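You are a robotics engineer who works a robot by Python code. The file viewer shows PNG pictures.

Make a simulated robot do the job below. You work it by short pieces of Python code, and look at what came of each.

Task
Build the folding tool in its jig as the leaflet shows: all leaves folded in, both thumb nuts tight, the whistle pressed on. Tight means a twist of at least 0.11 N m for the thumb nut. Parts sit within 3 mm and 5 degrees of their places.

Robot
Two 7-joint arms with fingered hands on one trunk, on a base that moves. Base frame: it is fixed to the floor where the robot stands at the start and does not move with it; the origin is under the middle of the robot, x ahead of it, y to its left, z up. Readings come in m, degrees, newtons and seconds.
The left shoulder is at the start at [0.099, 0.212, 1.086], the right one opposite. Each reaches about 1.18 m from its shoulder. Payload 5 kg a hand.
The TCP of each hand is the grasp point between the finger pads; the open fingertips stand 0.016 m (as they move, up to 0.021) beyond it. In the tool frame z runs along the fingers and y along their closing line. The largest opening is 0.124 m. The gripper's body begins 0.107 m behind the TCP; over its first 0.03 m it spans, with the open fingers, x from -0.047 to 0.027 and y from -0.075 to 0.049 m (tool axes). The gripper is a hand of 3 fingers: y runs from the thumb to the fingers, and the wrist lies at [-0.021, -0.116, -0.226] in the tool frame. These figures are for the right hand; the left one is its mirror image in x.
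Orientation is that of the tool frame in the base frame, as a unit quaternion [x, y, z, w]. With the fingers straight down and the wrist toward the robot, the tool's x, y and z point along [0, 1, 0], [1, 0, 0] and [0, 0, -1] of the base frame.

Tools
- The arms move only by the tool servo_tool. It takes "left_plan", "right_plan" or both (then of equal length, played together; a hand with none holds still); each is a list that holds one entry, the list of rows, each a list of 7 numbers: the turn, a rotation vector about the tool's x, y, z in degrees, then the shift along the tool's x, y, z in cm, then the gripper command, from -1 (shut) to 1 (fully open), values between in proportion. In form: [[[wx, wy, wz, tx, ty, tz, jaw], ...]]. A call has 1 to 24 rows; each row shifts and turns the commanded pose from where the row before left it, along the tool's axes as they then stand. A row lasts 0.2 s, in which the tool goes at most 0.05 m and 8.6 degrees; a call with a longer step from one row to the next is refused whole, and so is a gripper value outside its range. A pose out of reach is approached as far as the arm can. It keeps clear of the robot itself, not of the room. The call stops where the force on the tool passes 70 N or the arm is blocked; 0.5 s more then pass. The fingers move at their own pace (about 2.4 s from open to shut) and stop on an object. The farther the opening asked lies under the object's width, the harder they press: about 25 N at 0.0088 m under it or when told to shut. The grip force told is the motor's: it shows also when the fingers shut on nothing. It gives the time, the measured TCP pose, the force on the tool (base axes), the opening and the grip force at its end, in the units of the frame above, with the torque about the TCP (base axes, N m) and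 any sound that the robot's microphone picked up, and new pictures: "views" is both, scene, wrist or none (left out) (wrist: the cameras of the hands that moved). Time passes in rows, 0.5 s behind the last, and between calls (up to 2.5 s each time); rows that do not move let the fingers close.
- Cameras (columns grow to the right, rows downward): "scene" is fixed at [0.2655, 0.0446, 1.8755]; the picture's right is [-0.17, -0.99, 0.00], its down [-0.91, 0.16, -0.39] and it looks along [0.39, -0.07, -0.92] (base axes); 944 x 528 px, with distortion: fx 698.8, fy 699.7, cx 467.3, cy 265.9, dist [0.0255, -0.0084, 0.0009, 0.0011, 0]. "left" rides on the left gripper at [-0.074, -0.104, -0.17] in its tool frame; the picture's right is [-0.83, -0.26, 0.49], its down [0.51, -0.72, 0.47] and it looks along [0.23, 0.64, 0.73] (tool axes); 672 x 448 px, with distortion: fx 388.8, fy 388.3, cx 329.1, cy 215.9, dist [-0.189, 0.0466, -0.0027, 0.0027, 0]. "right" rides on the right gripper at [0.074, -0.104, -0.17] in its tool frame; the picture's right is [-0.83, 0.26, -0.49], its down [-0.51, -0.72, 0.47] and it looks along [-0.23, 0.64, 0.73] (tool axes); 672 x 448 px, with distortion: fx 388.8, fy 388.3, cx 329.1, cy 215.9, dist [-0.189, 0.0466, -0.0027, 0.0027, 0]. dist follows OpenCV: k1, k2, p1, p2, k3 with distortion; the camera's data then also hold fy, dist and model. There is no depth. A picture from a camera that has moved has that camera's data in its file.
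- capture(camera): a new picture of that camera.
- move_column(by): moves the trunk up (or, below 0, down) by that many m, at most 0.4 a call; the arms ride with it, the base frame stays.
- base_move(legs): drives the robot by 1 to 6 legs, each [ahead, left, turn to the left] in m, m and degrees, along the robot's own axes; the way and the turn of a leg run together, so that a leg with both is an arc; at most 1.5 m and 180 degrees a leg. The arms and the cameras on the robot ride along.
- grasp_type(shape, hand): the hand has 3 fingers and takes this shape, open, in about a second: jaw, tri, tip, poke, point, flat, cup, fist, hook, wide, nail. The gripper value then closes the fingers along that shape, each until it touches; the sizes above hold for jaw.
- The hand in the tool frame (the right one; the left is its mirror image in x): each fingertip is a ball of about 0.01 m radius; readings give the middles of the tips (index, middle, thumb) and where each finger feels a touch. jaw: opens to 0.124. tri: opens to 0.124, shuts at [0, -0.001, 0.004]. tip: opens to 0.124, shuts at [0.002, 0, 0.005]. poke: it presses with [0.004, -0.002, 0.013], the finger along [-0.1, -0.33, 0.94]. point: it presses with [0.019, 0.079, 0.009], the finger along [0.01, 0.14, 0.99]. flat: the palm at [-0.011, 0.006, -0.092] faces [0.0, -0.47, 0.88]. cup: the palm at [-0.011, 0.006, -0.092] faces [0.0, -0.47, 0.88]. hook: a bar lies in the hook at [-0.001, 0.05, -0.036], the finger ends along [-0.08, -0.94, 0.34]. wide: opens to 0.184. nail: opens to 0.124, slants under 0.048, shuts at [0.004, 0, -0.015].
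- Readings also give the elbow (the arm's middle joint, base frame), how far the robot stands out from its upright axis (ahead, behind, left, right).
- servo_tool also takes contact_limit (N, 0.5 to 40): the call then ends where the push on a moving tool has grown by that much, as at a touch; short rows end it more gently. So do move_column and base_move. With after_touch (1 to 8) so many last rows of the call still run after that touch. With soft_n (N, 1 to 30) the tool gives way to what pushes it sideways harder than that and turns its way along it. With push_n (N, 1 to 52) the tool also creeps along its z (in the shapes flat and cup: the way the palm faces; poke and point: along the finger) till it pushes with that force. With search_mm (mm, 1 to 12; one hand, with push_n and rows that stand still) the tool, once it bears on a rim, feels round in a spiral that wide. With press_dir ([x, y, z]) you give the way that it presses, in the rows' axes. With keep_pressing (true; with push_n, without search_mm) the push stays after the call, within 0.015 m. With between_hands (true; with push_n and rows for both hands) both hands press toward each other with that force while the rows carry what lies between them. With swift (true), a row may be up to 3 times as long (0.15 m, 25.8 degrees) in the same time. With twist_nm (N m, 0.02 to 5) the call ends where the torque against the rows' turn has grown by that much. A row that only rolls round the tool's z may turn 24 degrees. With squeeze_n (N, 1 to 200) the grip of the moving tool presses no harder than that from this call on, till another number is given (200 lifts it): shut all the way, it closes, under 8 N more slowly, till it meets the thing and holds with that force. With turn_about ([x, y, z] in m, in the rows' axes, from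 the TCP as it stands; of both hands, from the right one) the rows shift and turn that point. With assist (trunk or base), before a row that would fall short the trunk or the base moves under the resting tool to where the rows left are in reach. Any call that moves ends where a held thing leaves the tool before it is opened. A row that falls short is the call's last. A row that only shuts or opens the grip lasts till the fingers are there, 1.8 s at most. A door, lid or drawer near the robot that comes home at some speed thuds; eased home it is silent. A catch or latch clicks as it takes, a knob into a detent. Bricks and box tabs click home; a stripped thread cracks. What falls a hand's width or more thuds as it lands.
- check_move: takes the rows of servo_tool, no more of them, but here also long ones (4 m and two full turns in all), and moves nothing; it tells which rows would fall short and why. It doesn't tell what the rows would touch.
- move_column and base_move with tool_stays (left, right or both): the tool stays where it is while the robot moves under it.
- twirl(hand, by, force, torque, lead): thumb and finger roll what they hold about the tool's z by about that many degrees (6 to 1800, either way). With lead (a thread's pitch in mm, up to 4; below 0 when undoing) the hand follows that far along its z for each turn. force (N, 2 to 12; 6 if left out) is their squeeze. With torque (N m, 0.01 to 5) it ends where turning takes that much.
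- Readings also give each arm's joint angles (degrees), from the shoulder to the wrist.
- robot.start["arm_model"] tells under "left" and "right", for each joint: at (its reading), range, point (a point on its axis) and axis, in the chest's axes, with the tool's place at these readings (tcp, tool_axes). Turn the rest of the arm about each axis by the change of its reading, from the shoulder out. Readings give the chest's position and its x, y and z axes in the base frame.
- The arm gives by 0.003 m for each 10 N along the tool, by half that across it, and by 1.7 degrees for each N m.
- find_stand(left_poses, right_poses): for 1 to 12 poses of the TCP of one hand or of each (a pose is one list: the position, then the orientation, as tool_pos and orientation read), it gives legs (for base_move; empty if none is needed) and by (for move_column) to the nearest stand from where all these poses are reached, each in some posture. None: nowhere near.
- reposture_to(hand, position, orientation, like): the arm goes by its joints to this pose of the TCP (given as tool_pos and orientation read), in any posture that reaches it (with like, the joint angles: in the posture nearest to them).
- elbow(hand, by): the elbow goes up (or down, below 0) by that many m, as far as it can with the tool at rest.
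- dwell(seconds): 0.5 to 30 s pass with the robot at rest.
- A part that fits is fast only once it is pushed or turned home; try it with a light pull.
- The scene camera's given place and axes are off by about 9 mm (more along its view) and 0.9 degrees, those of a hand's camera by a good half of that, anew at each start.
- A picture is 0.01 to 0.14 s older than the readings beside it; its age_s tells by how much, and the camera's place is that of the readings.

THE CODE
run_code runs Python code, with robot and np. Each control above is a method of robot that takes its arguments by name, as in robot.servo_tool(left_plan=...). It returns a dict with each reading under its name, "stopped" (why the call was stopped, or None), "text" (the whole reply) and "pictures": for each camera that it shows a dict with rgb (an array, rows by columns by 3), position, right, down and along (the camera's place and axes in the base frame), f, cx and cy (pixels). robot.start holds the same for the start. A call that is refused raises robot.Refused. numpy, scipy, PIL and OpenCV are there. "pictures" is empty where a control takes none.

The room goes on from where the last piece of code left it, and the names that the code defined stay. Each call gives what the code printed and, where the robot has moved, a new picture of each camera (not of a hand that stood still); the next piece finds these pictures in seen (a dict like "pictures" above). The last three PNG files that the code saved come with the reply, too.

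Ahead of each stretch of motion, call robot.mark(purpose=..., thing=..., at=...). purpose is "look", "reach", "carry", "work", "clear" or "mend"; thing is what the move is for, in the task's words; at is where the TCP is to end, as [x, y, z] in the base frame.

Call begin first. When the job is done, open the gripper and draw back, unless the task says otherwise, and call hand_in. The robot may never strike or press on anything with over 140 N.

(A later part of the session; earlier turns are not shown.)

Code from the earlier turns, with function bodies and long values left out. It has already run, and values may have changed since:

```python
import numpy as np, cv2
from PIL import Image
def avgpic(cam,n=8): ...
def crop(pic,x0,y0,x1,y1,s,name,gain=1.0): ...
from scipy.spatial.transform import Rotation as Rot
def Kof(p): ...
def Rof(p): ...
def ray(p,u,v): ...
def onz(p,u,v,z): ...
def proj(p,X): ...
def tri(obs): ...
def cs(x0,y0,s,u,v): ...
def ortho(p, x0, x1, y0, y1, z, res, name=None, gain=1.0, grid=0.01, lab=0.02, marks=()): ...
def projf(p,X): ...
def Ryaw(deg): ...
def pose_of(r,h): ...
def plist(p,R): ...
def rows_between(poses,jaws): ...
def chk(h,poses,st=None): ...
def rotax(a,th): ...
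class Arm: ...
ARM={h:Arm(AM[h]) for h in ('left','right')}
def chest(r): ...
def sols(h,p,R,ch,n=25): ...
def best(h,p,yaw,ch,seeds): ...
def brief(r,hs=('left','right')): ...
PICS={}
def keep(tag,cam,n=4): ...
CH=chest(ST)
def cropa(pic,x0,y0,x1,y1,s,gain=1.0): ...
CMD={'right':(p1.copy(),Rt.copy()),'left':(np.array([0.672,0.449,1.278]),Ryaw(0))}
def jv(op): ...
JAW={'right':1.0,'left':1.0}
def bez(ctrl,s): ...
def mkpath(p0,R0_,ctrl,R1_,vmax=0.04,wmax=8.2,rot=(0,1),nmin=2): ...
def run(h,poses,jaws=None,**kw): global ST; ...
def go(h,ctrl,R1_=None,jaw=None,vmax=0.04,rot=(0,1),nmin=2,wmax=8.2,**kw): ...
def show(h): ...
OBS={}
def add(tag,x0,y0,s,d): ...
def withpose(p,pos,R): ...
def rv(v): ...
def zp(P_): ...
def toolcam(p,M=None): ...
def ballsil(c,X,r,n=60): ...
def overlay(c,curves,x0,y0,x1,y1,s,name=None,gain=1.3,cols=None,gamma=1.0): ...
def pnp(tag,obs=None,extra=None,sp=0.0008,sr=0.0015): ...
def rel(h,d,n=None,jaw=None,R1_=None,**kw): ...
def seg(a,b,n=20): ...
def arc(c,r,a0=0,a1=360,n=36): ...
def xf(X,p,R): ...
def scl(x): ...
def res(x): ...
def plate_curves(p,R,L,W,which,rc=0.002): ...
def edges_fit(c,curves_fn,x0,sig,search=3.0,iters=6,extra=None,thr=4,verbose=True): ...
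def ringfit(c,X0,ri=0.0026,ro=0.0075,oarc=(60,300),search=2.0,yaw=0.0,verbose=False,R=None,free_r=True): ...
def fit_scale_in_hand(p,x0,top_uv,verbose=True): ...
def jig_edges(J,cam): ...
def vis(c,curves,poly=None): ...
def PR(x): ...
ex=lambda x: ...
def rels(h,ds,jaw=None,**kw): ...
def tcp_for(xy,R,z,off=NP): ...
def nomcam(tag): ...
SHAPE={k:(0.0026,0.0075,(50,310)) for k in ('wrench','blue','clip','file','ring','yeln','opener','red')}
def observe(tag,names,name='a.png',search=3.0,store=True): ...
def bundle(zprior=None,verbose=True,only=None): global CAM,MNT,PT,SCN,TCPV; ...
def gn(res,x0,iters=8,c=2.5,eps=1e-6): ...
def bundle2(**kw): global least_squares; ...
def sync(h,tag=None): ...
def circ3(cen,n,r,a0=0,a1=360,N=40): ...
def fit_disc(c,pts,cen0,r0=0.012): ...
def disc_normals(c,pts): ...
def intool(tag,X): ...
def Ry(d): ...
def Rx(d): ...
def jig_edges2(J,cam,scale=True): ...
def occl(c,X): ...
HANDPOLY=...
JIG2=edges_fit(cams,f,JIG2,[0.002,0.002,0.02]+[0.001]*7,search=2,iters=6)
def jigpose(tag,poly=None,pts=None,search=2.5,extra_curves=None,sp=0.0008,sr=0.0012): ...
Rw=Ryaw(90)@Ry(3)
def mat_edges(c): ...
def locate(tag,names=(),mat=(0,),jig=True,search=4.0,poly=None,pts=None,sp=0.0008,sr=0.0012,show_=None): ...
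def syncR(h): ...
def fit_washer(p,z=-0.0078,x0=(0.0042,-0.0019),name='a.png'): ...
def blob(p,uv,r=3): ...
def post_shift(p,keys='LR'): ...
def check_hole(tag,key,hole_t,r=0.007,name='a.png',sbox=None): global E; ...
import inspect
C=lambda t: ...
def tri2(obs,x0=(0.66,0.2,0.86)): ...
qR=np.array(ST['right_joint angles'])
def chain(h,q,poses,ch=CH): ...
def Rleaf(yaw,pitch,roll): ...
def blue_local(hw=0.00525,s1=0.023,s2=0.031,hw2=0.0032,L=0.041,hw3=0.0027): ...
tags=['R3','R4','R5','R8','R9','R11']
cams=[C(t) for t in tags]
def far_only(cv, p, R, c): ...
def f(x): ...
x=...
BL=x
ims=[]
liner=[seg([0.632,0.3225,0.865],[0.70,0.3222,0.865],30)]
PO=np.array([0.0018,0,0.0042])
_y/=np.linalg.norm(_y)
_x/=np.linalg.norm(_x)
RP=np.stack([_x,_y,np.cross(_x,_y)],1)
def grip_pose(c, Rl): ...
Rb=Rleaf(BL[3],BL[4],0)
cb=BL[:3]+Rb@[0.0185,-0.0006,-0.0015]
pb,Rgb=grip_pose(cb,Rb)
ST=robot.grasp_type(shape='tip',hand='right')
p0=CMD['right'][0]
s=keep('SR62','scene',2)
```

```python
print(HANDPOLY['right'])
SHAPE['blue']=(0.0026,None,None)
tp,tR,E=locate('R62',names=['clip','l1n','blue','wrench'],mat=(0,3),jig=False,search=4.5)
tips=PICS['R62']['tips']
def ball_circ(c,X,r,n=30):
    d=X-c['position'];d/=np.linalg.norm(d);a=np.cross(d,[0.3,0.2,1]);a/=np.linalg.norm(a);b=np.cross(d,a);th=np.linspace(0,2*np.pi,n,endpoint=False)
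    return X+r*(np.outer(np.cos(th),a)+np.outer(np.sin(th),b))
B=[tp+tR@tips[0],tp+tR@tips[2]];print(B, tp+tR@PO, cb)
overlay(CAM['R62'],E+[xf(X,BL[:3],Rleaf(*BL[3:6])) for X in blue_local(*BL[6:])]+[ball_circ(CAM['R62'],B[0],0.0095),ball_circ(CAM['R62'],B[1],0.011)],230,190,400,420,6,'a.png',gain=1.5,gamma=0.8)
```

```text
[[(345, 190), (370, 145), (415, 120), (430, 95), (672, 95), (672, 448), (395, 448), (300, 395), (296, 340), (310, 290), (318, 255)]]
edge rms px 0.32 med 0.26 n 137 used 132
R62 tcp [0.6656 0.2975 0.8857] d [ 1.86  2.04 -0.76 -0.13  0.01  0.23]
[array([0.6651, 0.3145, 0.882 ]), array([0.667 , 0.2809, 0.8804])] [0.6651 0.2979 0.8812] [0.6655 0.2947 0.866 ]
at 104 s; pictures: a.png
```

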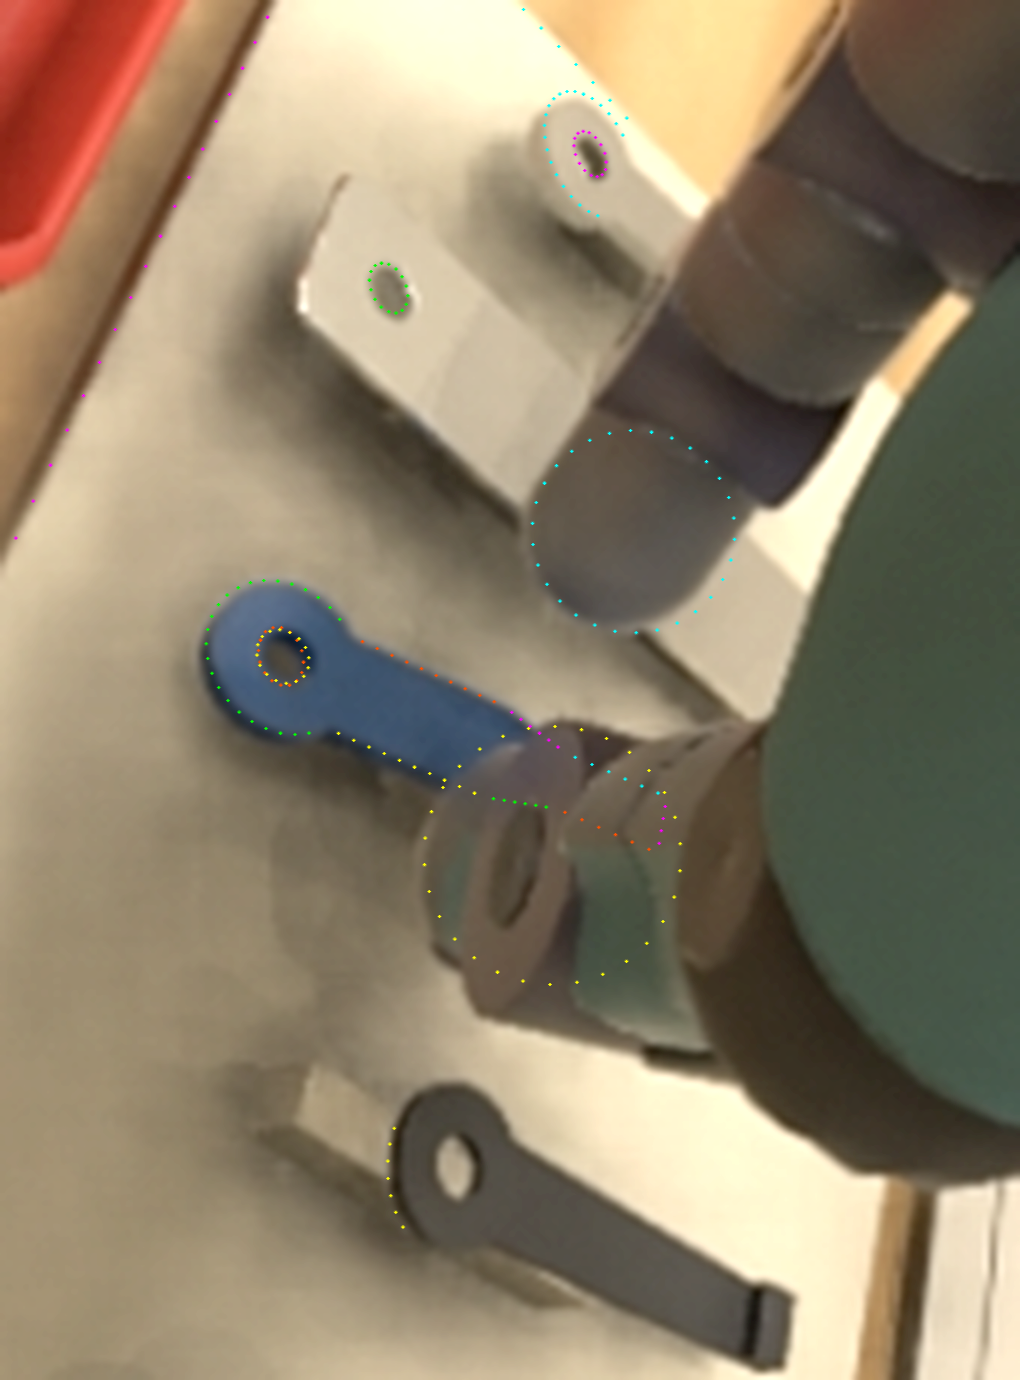

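```python
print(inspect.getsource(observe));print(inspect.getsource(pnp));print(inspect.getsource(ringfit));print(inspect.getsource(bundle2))
print({t:list(OBS[t].keys()) for t in OBS} if isinstance(OBS,dict) else OBS[:5])
overlay(CAM['R62'],[arc(PT[k],0.0026) for k in ['wrench','l1n','clip','file']]+[arc(PT[k],0.0075) for k in ['wrench','clip','file']]+[np.array([PT['mNL']])],200,150,400,448,6,'a.png',gain=1.3,gamma=0.8)
```

```text
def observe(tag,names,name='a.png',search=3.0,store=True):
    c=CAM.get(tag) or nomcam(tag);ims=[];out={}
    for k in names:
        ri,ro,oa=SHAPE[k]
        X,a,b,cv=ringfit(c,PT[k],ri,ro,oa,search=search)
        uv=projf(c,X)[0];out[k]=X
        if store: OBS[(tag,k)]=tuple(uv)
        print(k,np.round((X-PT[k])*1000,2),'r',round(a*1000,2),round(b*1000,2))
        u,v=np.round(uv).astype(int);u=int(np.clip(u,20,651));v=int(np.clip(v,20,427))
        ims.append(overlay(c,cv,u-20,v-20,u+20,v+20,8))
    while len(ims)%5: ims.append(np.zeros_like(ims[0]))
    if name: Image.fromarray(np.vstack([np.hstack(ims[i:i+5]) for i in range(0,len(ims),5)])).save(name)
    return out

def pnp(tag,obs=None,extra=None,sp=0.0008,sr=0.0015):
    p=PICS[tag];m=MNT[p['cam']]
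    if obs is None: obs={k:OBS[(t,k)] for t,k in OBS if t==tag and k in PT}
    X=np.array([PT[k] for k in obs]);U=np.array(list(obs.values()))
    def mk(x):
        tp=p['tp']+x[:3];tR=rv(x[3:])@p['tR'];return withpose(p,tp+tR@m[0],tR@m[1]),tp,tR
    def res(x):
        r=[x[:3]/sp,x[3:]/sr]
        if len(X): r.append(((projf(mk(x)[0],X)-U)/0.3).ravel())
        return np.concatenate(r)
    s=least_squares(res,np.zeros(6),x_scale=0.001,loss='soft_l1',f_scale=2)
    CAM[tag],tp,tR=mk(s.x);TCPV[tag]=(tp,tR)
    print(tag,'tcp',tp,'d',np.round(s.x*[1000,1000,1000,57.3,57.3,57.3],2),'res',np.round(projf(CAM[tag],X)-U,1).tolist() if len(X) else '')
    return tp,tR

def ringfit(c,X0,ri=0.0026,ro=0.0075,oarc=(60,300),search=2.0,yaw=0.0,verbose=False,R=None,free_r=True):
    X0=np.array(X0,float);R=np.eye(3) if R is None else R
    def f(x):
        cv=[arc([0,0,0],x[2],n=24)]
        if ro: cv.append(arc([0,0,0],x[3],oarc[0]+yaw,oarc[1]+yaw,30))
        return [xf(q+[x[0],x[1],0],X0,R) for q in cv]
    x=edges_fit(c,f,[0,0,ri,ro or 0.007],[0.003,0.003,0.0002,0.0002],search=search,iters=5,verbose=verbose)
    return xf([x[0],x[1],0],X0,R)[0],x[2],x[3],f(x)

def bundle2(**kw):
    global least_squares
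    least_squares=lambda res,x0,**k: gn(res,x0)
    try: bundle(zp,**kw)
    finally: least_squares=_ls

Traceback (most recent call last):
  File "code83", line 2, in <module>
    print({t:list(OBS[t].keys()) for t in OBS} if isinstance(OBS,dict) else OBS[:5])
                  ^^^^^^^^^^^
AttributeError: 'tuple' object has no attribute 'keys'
at 104 s; pictures: none, as the robot has not moved
```

```python
for k in ['wrench','l1n','clip','file','blue']: print(k,[t for t,kk in OBS if kk==k])
ims=[]
for k in ['wrench','l1n','blue','clip','file']:
    u,v=np.round(projf(CAM['R62'],PT[k])[0]).astype(int);v=min(v,448-20)
    Rk=Rleaf(*BL[3:6]) if k=='blue' else np.eye(3)
    ims.append(overlay(CAM['R62'],[xf(arc([0,0,0],0.0026),PT[k],Rk),xf(arc([0,0,0],0.0075),PT[k],Rk)],u-20,v-20,u+20,v+20,10,gain=1.3,gamma=0.8))
Image.fromarray(np.hstack(ims)).save('a.png')
print(np.round(CAM['R62']['position'],4))
```

```text
wrench ['R3', 'R4', 'S0', 'R5', 'R6', 'R8', 'R9']
l1n ['R3', 'R4', 'S0', 'R5', 'R6', 'R7', 'R8', 'R9']
clip ['R3', 'S0', 'L0', 'R5', 'R6', 'R7', 'R8', 'R9']
file ['R3', 'R4', 'S0', 'L0', 'R5', 'R6', 'R8', 'R9']
blue ['R3', 'R4', 'S0', 'R5', 'R6', 'R7', 'R8', 'R9']
[0.5457 0.1861 1.0155]
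at 104 s; pictures: a.png
```

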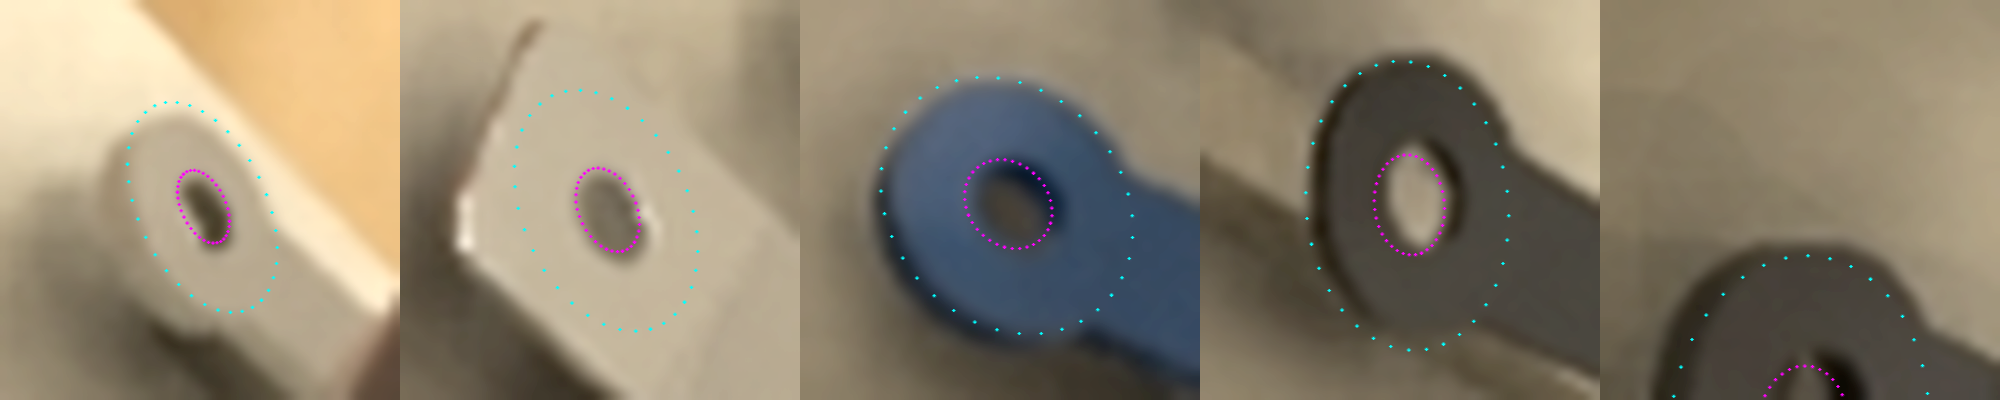

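```python
def sil(curves,t,p,R,cp,thr=0.12):
    """curves: local polylines at z=0 (top), material on the left of the direction of travel; returns silhouette pieces in local coordinates"""
    cl=R.T@(cp-p);out=[]
    for X in curves:
        tg=np.gradient(X,axis=0);n=np.stack([tg[:,1],-tg[:,0],0*tg[:,0]],1);n/=np.linalg.norm(n,axis=1)[:,None]
        d=cl-X;d/=np.linalg.norm(d,axis=1)[:,None];s=(n*d).sum(1)
        for m,dz in ((s>0,-t),(s<=0,0)):
            idx=np.where(m)[0]
            for q in np.split(idx,np.where(np.diff(idx)>1)[0]+1):
                if len(q)>2: out.append(X[q]+[0,0,dz])
    return out
def hole_sil(c2,r,t,p,R,cp,half=48):
    cl=R.T@(cp-p)-np.array([c2[0],c2[1],0]);a=np.degrees(np.arctan2(cl[1],cl[0]));off=t*np.hypot(cl[0],cl[1])/cl[2]
    if off>1.5*r: return []
    h=min(half+25,np.degrees(np.arccos(off/2/r))-15)
    return [arc([c2[0],c2[1],0],r,a-h,a+h,8),arc([c2[0],c2[1],-t],r,a+180-h,a+180+h,8)]
def leaf_out(hw=0.005,s1=0.021,r=0.0075):
    a=np.degrees(np.arcsin(hw/r))+12
    return [arc([0,0,0],r,a,360-a,30),seg([0.0075,-hw,0],[s1,-hw,0],10),seg([s1,hw,0],[0.0075,hw,0],10)]
def plate_out(hw=0.010,e=0.010,L=0.09):
    return [seg([-e+0.003,-hw,0],[L+e-0.003,-hw,0],50),seg([L+e,-hw+0.003,0],[L+e,hw-0.003,0],8),seg([L+e-0.003,hw,0],[-e+0.003,hw,0],50),seg([-e,hw-0.003,0],[-e,-hw+0.003,0],8)]
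I3=np.eye(3)
PART={'blue':dict(p=BL[:3].copy(),R=Rleaf(*BL[3:6]),t=0.003,out=leaf_out(),holes=[(0,0)]),
 'wrench':dict(p=PT['wrench'].copy(),R=I3,t=0.003,out=leaf_out()[:1],holes=[(0,0)]),
 'file':dict(p=PT['file'].copy(),R=I3,t=0.003,out=leaf_out()[:1],holes=[(0,0)]),
 'yellow':dict(p=PT['yeln'].copy(),R=I3,t=0.003,out=leaf_out()[:1],holes=[(0,0)]),
 'opener':dict(p=PT['opener'].copy(),R=I3,t=0.003,out=leaf_out()[:1],holes=[(0,0)]),
 'red':dict(p=PT['red'].copy(),R=I3,t=0.003,out=leaf_out()[:1],holes=[(0,0)]),
 'clip':dict(p=PT['clip'].copy(),R=I3,t=0.001,out=leaf_out()[:1],holes=[(0,0)]),
 'ring':dict(p=PT['ring'].copy(),R=I3,t=0.001,out=leaf_out()[:1],holes=[(0,0)]),
 'liner1':dict(p=PT['l1n'].copy(),R=Rleaf(-0.004,0,0),t=0.0015,out=plate_out(),holes=[(0,0),(0.09,0)]),
 'liner2':dict(p=PT['l2n'].copy(),R=Rleaf(-0.002,0,0),t=0.0015,out=plate_out(),holes=[(0,0),(0.09,0)]),
 'top':dict(p=PT['topn'].copy(),R=I3,t=0.004,out=plate_out(0.011,0.011),holes=[(0,0),(0.09,0)])}
def masks(c,Ws,poly):
    return vis(c,Ws,poly)
def part_local(P,c,poly,p=None,R=None):
    p=P['p'] if p is None else p;R=P['R'] if R is None else R
    L=sil(P['out'],P['t'],p,R,c['position'])
    for h in P['holes']: L+=hole_sil(h,P.get('hr',0.0026),P['t'],p,R,c['position'])
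    out=[]
    for X,k in zip(L,vis(c,[xf(X,p,R) for X in L],poly)):
        idx=np.where(k)[0]
        for q in np.split(idx,np.where(np.diff(idx)>1)[0]+1):
            if len(q)>2: out.append(X[q])
    return out
# check these models in the earlier pictures
def refit(k,tags,sig=(0.0005,0.0005,0.0003,0.03,0.005,0.005),search=2.0,poly=None,name=None,store=True,box=22):
    P=PART[k];cams=[C(t) for t in tags];Ls=[part_local(P,c,(poly or HANDPOLY['right']) if c['cam']!='scene' else []) for c in cams]
    def pose(x): return P['p']+x[:3],P['R']@Rleaf(*x[3:6])
    def f(x):
        p,R=pose(x);return [[xf(X,p,R) for X in L] for L in Ls]
    x=edges_fit(cams,f,np.zeros(6),sig,search=search)
    print(k,'d',np.round(x[:3]*1000,2),np.round(np.degrees(x[3:]),2))
    p,R=pose(x)
    if name:
        ims=[]
        for c,cv in zip(cams,f(x)):
            u,v=np.round(projf(c,p)[0]).astype(int);u=int(np.clip(u,box,671-box));v=int(np.clip(v,box,447-box))
            ims.append(overlay(c,cv,u-box,v-box,u+box,v+box,int(330/2/box),cols=[(255,0,255)]*30))
        Image.fromarray(np.hstack(ims)).save(name)
    if store: P['p'],P['R']=p,R
    return p,R
for k,nm in (('wrench','a.png'),('clip','b.png'),('file','c.png'),('blue',None),('liner1',None)):
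    refit(k,['R3','R4','R5','R8','R9','R11'],name=nm,store=False)
```

```text
edge rms px 0.29 med 0.24 n 228 used 187
wrench d [ 0.73  0.76 -0.5 ] [ 0.14 -0.02  0.06]
edge rms px 0.25 med 0.14 n 264 used 244
clip d [0.26 0.21 0.2 ] [ 0.18 -0.01  0.03]
edge rms px 0.21 med 0.15 n 274 used 244
file d [0.23 0.21 0.16] [-0.32 -0.02  0.05]
edge rms px 0.23 med 0.14 n 396 used 315
blue d [ 0.   -0.06  0.04] [ 0.28 -0.21 -0.28]
edge rms px 0.28 med 0.20 n 681 used 613
liner1 d [ 1.02  0.79 -0.55] [ 0.2  -0.3  -0.88]
at 104 s; pictures: a.png, b.png, c.png
```

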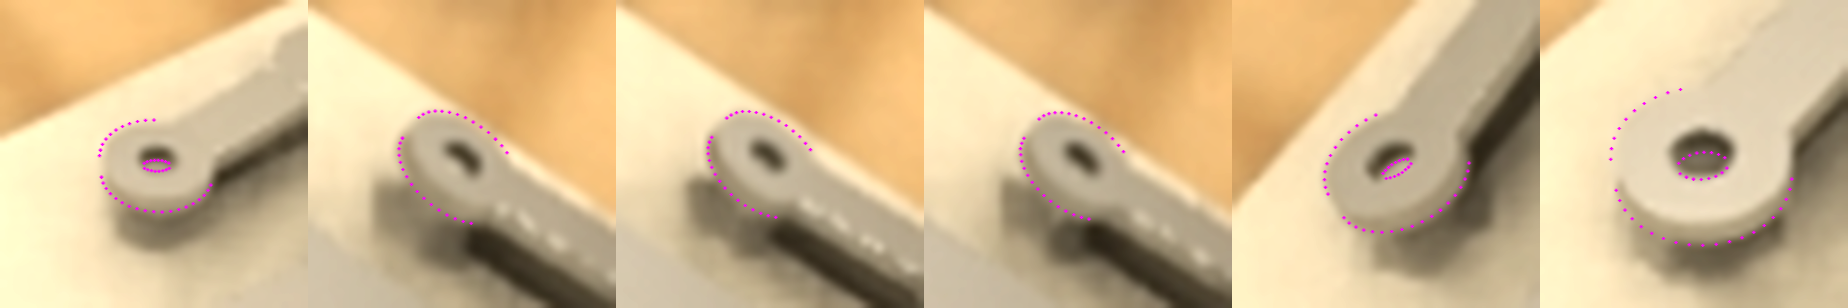

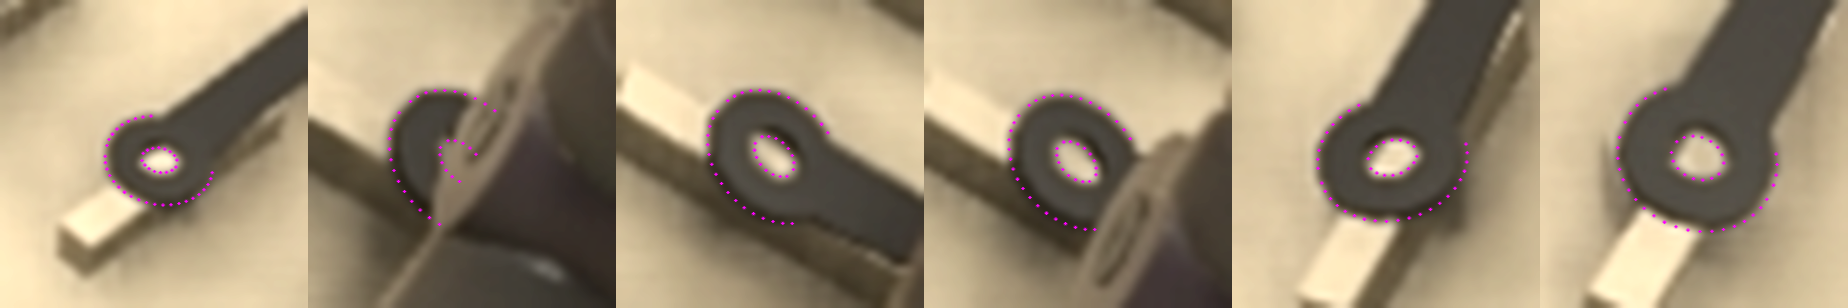

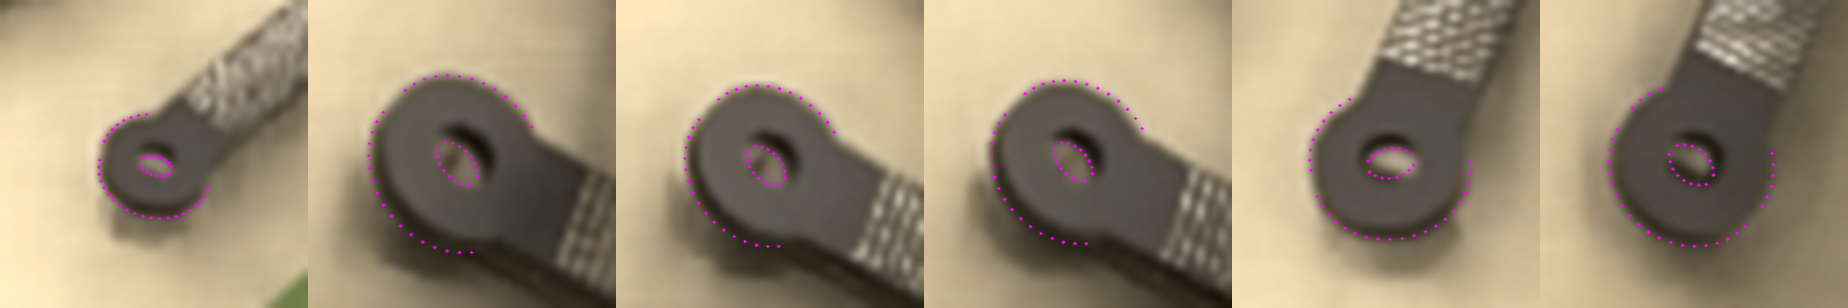

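```python
def fit_t(k,tags):
    P=PART[k];cams=[C(t) for t in tags];Ls=[part_local(P,c,HANDPOLY['right']) for c in cams]
    def f(x):
        out=[]
        for L in Ls:
            o=[]
            for X in L:
                Y=X.copy();Y[:,2]*=x[3]/P['t'];r=np.hypot(Y[:,0],Y[:,1])
                if abs(r.mean()-0.0075)<1e-5: Y[:,:2]*=x[4]/0.0075
                if abs(r.mean()-0.0026)<1e-5: Y[:,:2]*=x[5]/0.0026
                o.append(xf(Y,P['p']+x[:3],P['R']))
            out.append(o)
        return out
    x=edges_fit(cams,f,[0,0,0,P['t'],0.0075,0.0026],[0.0005]*3+[0.001,0.0005,0.0005],search=2);print(k,np.round(x*1000,2));return x
for k,tg in (('file',['R3','R4','R5','R8','R9','R11']),('blue',['R3','R4','R5','R8','R9','R11']),('clip',['R3','R5','R9','R11']),('yellow',['R3','R15','R16','R26']),('red',['R16','R26','R28','R35','R25'])):
    try: fit_t(k,tg)
    except Exception as e: print(k,e)
```

```text
edge rms px 0.20 med 0.13 n 274 used 245
file [0.15 0.22 0.15 2.96 7.44 2.73]
edge rms px 0.22 med 0.14 n 396 used 313
blue [ 0.02 -0.06 -0.03  2.82  7.53  2.47]
edge rms px 0.25 med 0.14 n 184 used 174
clip [0.31 0.19 0.17 1.01 7.54 2.59]
edge rms px 0.29 med 0.14 n 122 used 104
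yellow [ 0.09  0.31 -0.06  3.65  7.13  2.71]
edge rms px 0.18 med 0.11 n 184 used 136
red [-0.04  0.19 -0.07  2.99  7.32  2.75]
at 104 s; pictures: none, as the robot has not moved
```

```python
for k in ('clip','file'): refit(k,['R3','R5','R9','R11'],sig=(0.0003,0.0003,0.0002,0.01,0.002,0.002))
def locate2(tag,parts=(),mat=(),jig=False,search=4.0,poly=None,sp=0.0007,sr=0.0012,name=None,box=None,extraE=(),s=4):
    p=PICS[tag];m=MNT[p['cam']]
    def mk(x):
        tp=p['tp']+x[:3];tR=rv(x[3:])@p['tR'];return withpose(p,tp+tR@m[0],tR@m[1]),tp,tR
    c0=mk(np.zeros(6))[0];pl=(poly or HANDPOLY[p['cam']])
    E=[];ms=[]
    if jig:
        E=jig_edges2(JIG2,c0);ms=[k&~occl(c0,X) for k,X in zip(vis(c0,E,pl),E)]
    E2=[mat_edges(c0)[i] for i in mat]+list(extraE)
    E=E+E2;ms=ms+vis(c0,E2,pl)
    EE=[]
    for X,k in zip(E,ms):
        k=k&(np.linalg.norm(X-c0['position'],axis=1)<0.36);idx=np.where(k)[0]
        for s_ in np.split(idx,np.where(np.diff(idx)>1)[0]+1):
            if len(s_)>2: EE.append(X[s_])
    for k in parts:
        P=PART[k];EE+=[xf(X,P['p'],P['R']) for X in part_local(P,c0,pl)]
    def back(X,x):
        c=mk(x)[0];return ((X-c['position'])@Rof(c))@Rof(c0).T+c0['position']
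    L=np.cumsum([0]+[len(X) for X in EE]);ALL=np.vstack(EE)
    def f(x):
        Y=back(ALL,x);return [Y[a:b] for a,b in zip(L[:-1],L[1:])]
    x=edges_fit(c0,f,np.zeros(6),[sp]*3+[sr]*3,search=search,iters=7)
    CAM[tag],tp,tR=mk(x);TCPV[tag]=(tp,tR)
    print(tag,'tcp',tp,'d',np.round(x*[1000,1000,1000,57.3,57.3,57.3],2))
    if name:
        b=box or (180,150,420,448);overlay(CAM[tag],EE,*b,s,name,gain=1.3,gamma=0.8,cols=[(255,0,255)]*len(EE))
    return tp,tR,EE
POLY_TIP=[[(345,190),(370,145),(415,120),(430,95),(672,95),(672,448),(385,448),(380,392),(335,372),(303,362),(296,335),(303,315),(322,305),(314,280),(320,258)]]
tp,tR,E=locate2('R62',['blue','clip','file'],poly=POLY_TIP,name='a.png',s=5)
print(tp+tR@PO,cb)
tp,tR,E=locate2('R62',['blue','clip','file','wrench'],mat=(3,),poly=POLY_TIP,name='a.png',s=5)
print(tp+tR@PO,cb)
```

```text
edge rms px 0.27 med 0.15 n 184 used 179
clip d [0.28 0.22 0.17] [ 0.03 -0.    0.  ]
edge rms px 0.20 med 0.14 n 182 used 165
file d [0.22 0.21 0.17] [-0.02 -0.    0.01]
edge rms px 0.17 med 0.12 n 123 used 115
R62 tcp [0.6643 0.2965 0.8868] d [ 0.63  0.95  0.33 -0.06  0.    0.08]
[0.6639 0.2968 0.8823] [0.6655 0.2947 0.866 ]
edge rms px 0.22 med 0.15 n 168 used 157
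R62 tcp [0.6642 0.2964 0.8869] d [ 0.49  0.94  0.39 -0.11 -0.02  0.15]
[0.6638 0.2968 0.8824] [0.6655 0.2947 0.866 ]
at 104 s; pictures: a.png
```

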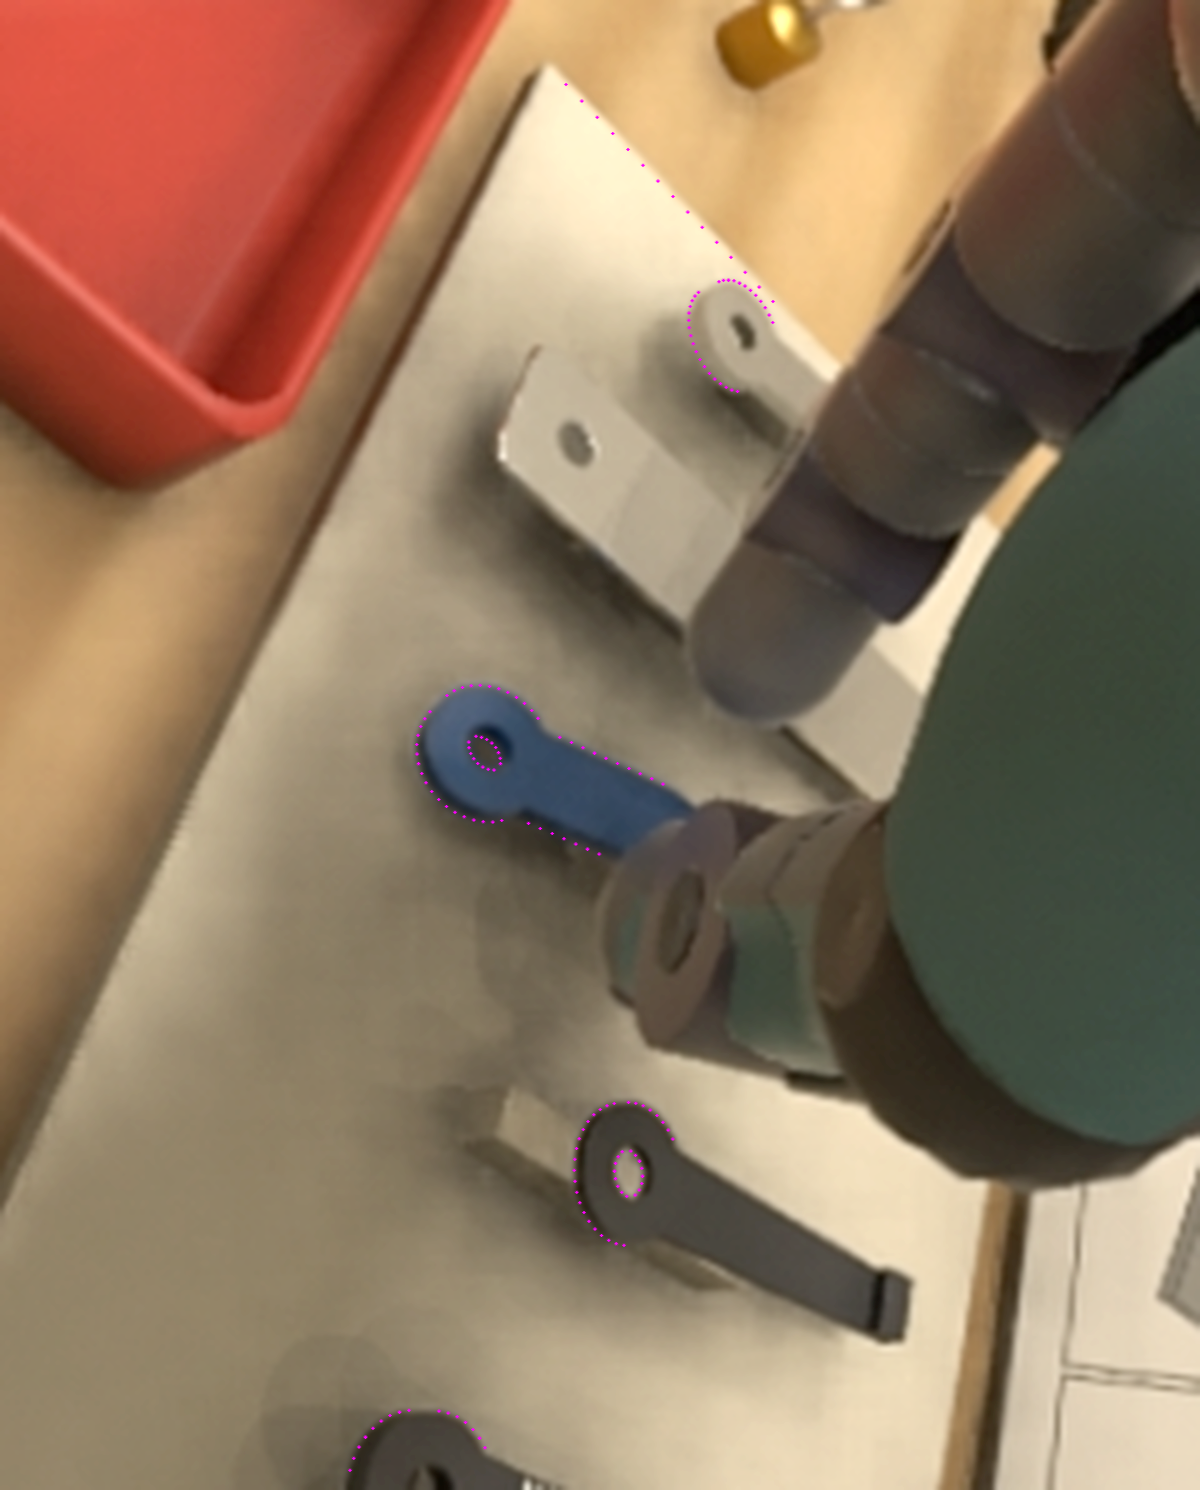

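```python
d=np.array([0.001,-0.0021,0])
rels('right',[d*0.7+[0,0,-0.002],d+[0,0,-0.005],d+[0,0,-0.009],d+[0,0,-0.012],d+[0,0,-0.0142],d+[0,0,-0.0157]],contact_limit=2.0)
show('right')
p=keep('R63','right',3)
tp,tR,E=locate2('R63',['blue','clip','file','wrench'],mat=(3,),poly=POLY_TIP,name='a.png',s=5)
print(tp+tR@PO,cb)
```

```text
!! stopped in row 6 (right hand): the force on the tool changed by as much as was asked; the commanded pose now lies on the row's line, as far along as the tool got []
t 105.8 right [0.6662 0.2921 0.8738] -cmd mm [-0.7 -0.1  4. ] ypr [ 90.82  -4.4  -18.11] F [0.3, 0.1, -0.2] T [0.01, 0.0, 0.0] open 0.0132 grip 0.0
   q [105.4, 20.1, -79.3, 88.8, 78.1, -50.0, -30.7] elbow [0.4121, -0.2309, 1.0596] tips [[0.0017, 0.0166, 0.0047], [-0.0129, -0.0043, -0.0561], [0.0002, -0.017, 0.0042]]
    ["right joints allow a turn about the tool's z of: [150.0, -150.0]", "stopped in row 6 (right hand): the force on the tool changed by as much as was asked; the commanded pose now lies on the row's line, as far along as the tool got"]
edge rms px 0.22 med 0.14 n 155 used 145
R63 tcp [0.6661 0.2943 0.8738] d [-0.08  2.22 -0.04 -0.16 -0.02  0.13]
[0.6657 0.2947 0.8692] [0.6655 0.2947 0.866 ]
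at 106 s; pictures: scene, right, a.png
```

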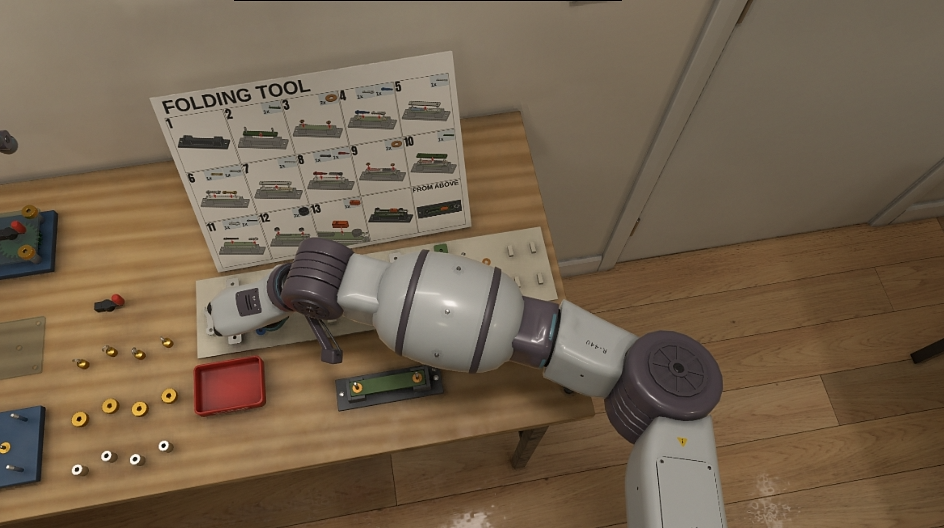

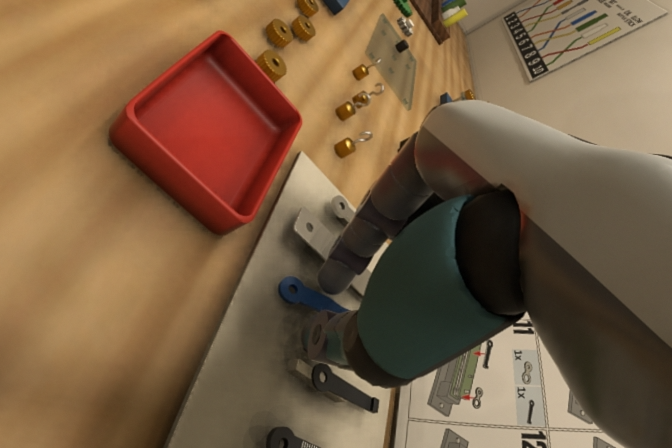

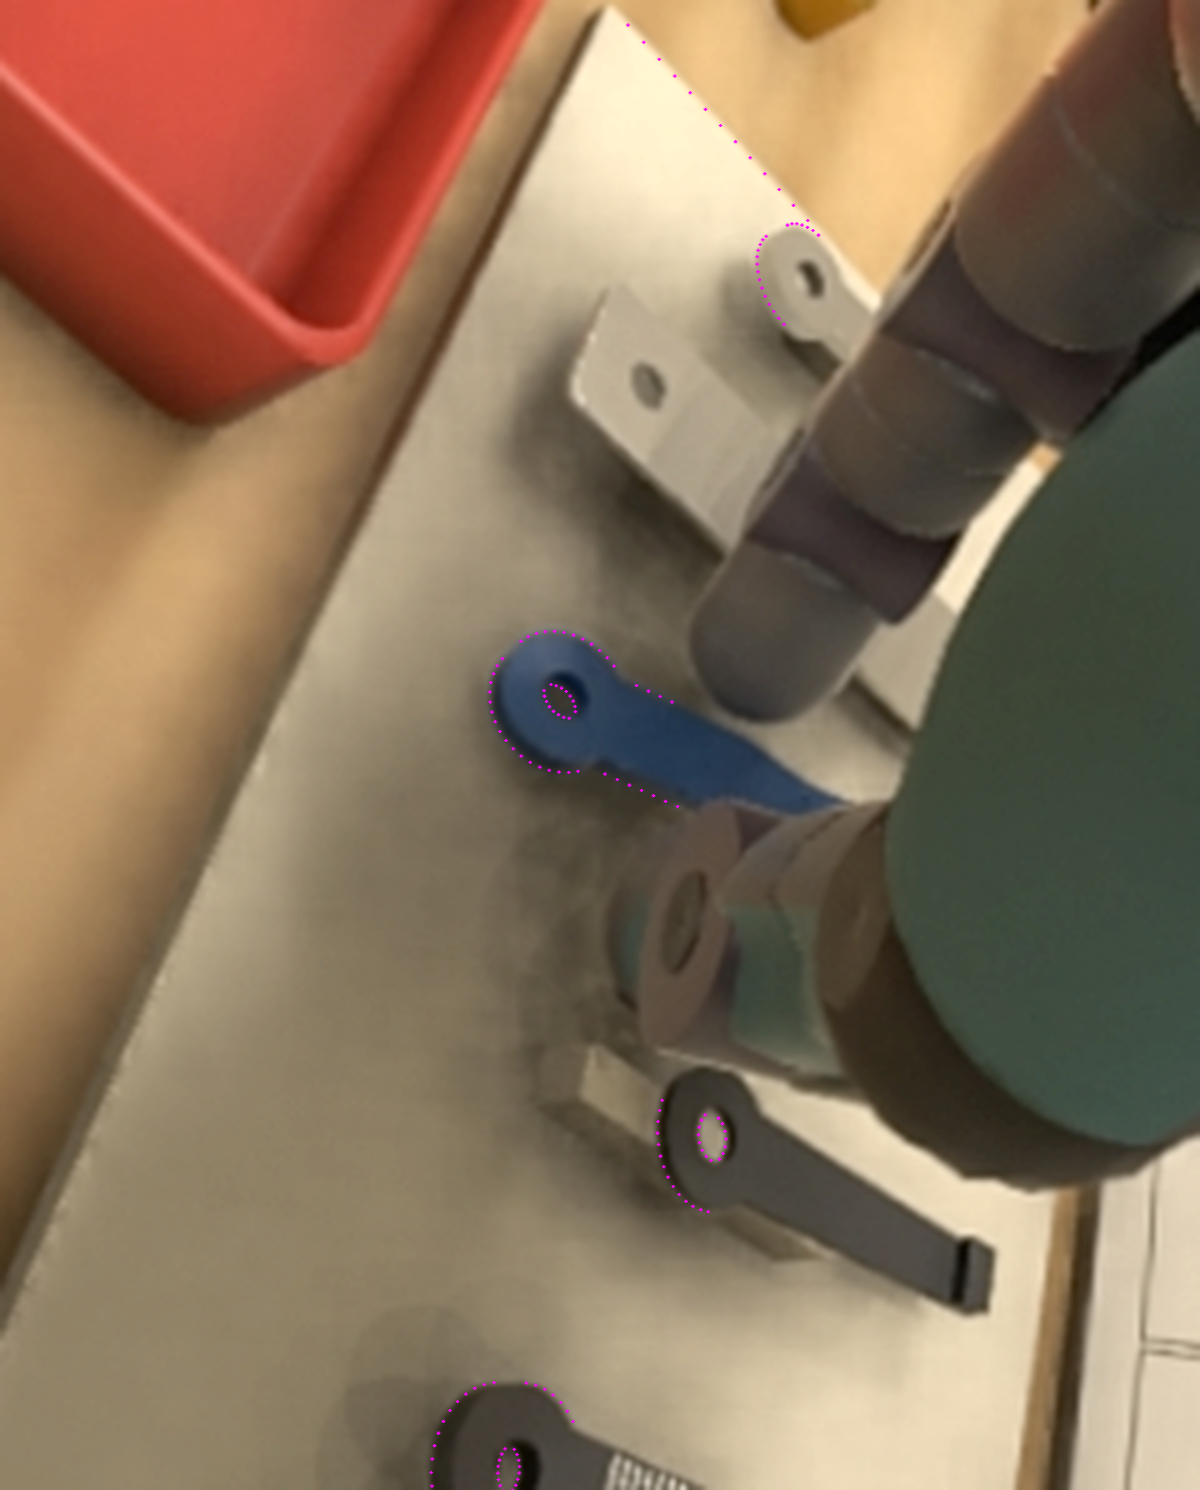

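```python
sync('right','R63')
rels('right',[(0,0,-0.0012),(0,0,-0.0022),(0,0,-0.003)],contact_limit=3.0)
show('right')
p=keep('R64','right',3)
tp,tR,E=locate2('R64',['blue','clip','file','wrench'],mat=(3,),poly=POLY_TIP,name='a.png',s=7,box=(250,190,400,400))
print(tp+tR@PO,cb)
```

```text
!! stopped in row 3 (right hand): the force on the tool changed by as much as was asked; the commanded pose now lies on the row's line, as far along as the tool got []
t 106.9 right [0.6658 0.292  0.8737] -cmd mm [-0.3 -2.3  2.9] ypr [ 90.82  -4.39 -18.22] F [0.4, -0.5, 0.3] T [0.0, -0.02, 0.0] open 0.0132 grip 0.1
   q [105.3, 20.1, -79.3, 88.8, 78.0, -50.1, -30.7] elbow [0.4098, -0.2322, 1.0585] tips [[0.0017, 0.0166, 0.0047], [-0.0129, -0.0043, -0.0561], [0.0002, -0.017, 0.0042]]
    ['right_touch: [-, -, [0.0042, -0.022, 0.0163]]', "right joints allow a turn about the tool's z of: [160.0, -150.0]", "stopped in row 3 (right hand): the force on the tool changed by as much as was asked; the commanded pose now lies on the row's line, as far along as the tool got"]
edge rms px 0.22 med 0.14 n 153 used 147
R64 tcp [0.6657 0.2943 0.8737] d [-0.07  2.32 -0.04 -0.18 -0.02  0.14]
[0.6653 0.2946 0.8691] [0.6655 0.2947 0.866 ]
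at 107 s; pictures: scene, a.png
```

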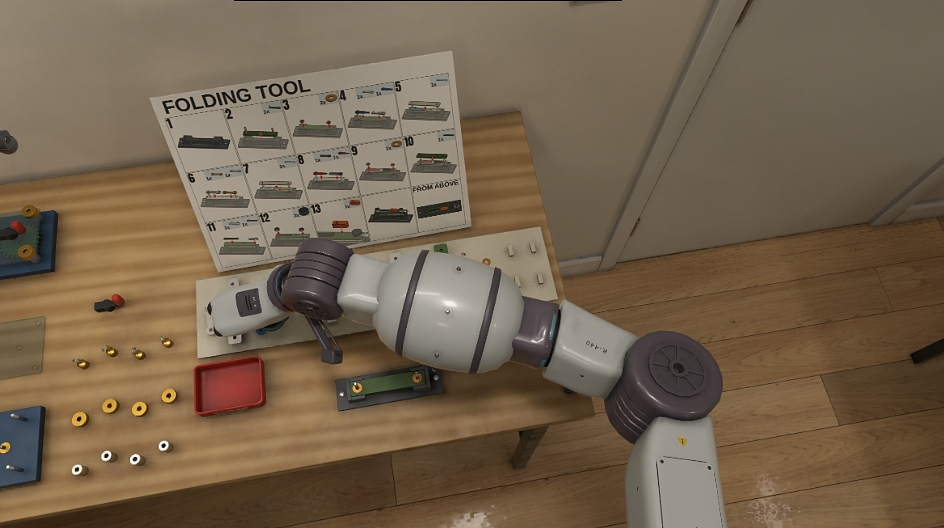

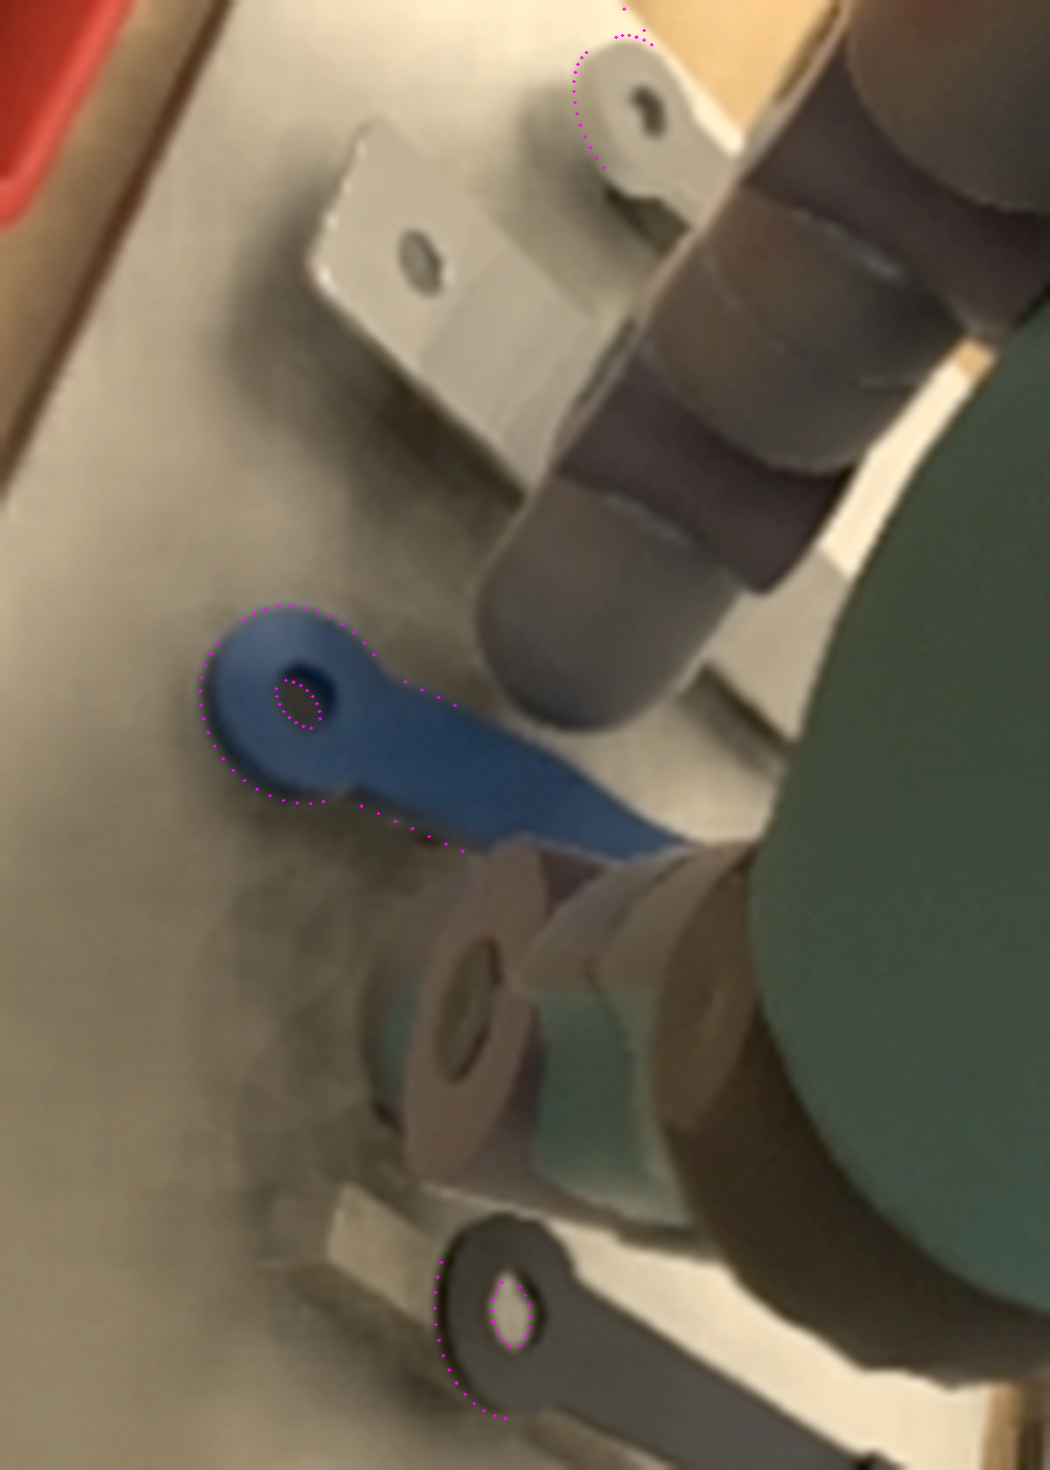

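```python
tp,tR=TCPV['R64']
n=np.array([0.0045,-0.021,0.0]);n[2]=(0.8551-(tp+tR@n)[2])/tR[2,2];print('nail',n)
cb2=np.array([0.6670,0.2949,0.868]);pb2,Rg2=grip_pose(cb2,Rleaf(BL[3],0,0))
zn=min((pb2+Rg2@(n*[s,1,1]))[2] for s in (1,-1));print('nail z',zn)
cb2[2]+=0.8554-zn;pb2,Rg2=grip_pose(cb2,Rleaf(BL[3],0,0));print(cb2,'in leaf',PART['blue']['R'].T@(cb2-PART['blue']['p']))
CMD['right']=(tp.copy(),pose_of(ST,'right')[1])
c0=tp+tR@PO;poses=[CMD['right']]
for f,dz in ((0.2,0.0008),(0.5,0.001),(0.8,0.001),(1,0.001),(1,0.0005),(1,0.0)):
    R=rv(Rot.from_matrix(Rg2@CMD['right'][1].T).as_rotvec()*f)@CMD['right'][1];poses.append((c0+(cb2-c0)*f+[0,0,dz]-R@PO,R))
run('right',poses)
show('right')
p=keep('R65','right',3)
tp,tR,E=locate2('R65',['blue','clip','file','wrench'],mat=(3,),poly=POLY_TIP,name='a.png',s=7,box=(250,190,400,400))
print(tp+tR@PO,cb2,'in leaf',PART['blue']['R'].T@(tp+tR@PO-PART['blue']['p']))
```

```text
nail [ 0.0045 -0.021   0.0165]
nail z 0.854594022841974
[0.667  0.2949 0.8688] in leaf [ 0.0213 -0.0005  0.0021]
t 108.4 right [0.6681 0.2923 0.8734] -cmd mm [-0.7 -2.4  0.4] ypr [89.08 -2.98  0.25] F [-0.2, 0.0, -0.1] T [-0.04, 0.01, 0.01] open 0.0131 grip 0.0
   q [105.4, 14.5, -75.4, 74.7, 95.1, -62.4, -36.4] elbow [0.4219, -0.1863, 1.0588] tips [[0.0017, 0.0166, 0.0047], [-0.0129, -0.0043, -0.0561], [-0.0001, -0.0166, 0.0041]]
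    ["right joints allow a turn about the tool's z of: [210.0, -120.0]"]
edge rms px 0.24 med 0.15 n 154 used 140
R65 tcp [0.6685 0.294  0.8726] d [ 0.4   1.73 -0.77 -0.14 -0.03  0.19]
[0.6667 0.2943 0.8684] [0.667  0.2949 0.8688] in leaf [ 0.0208 -0.0011  0.0018]
at 108 s; pictures: scene, right, a.png
```

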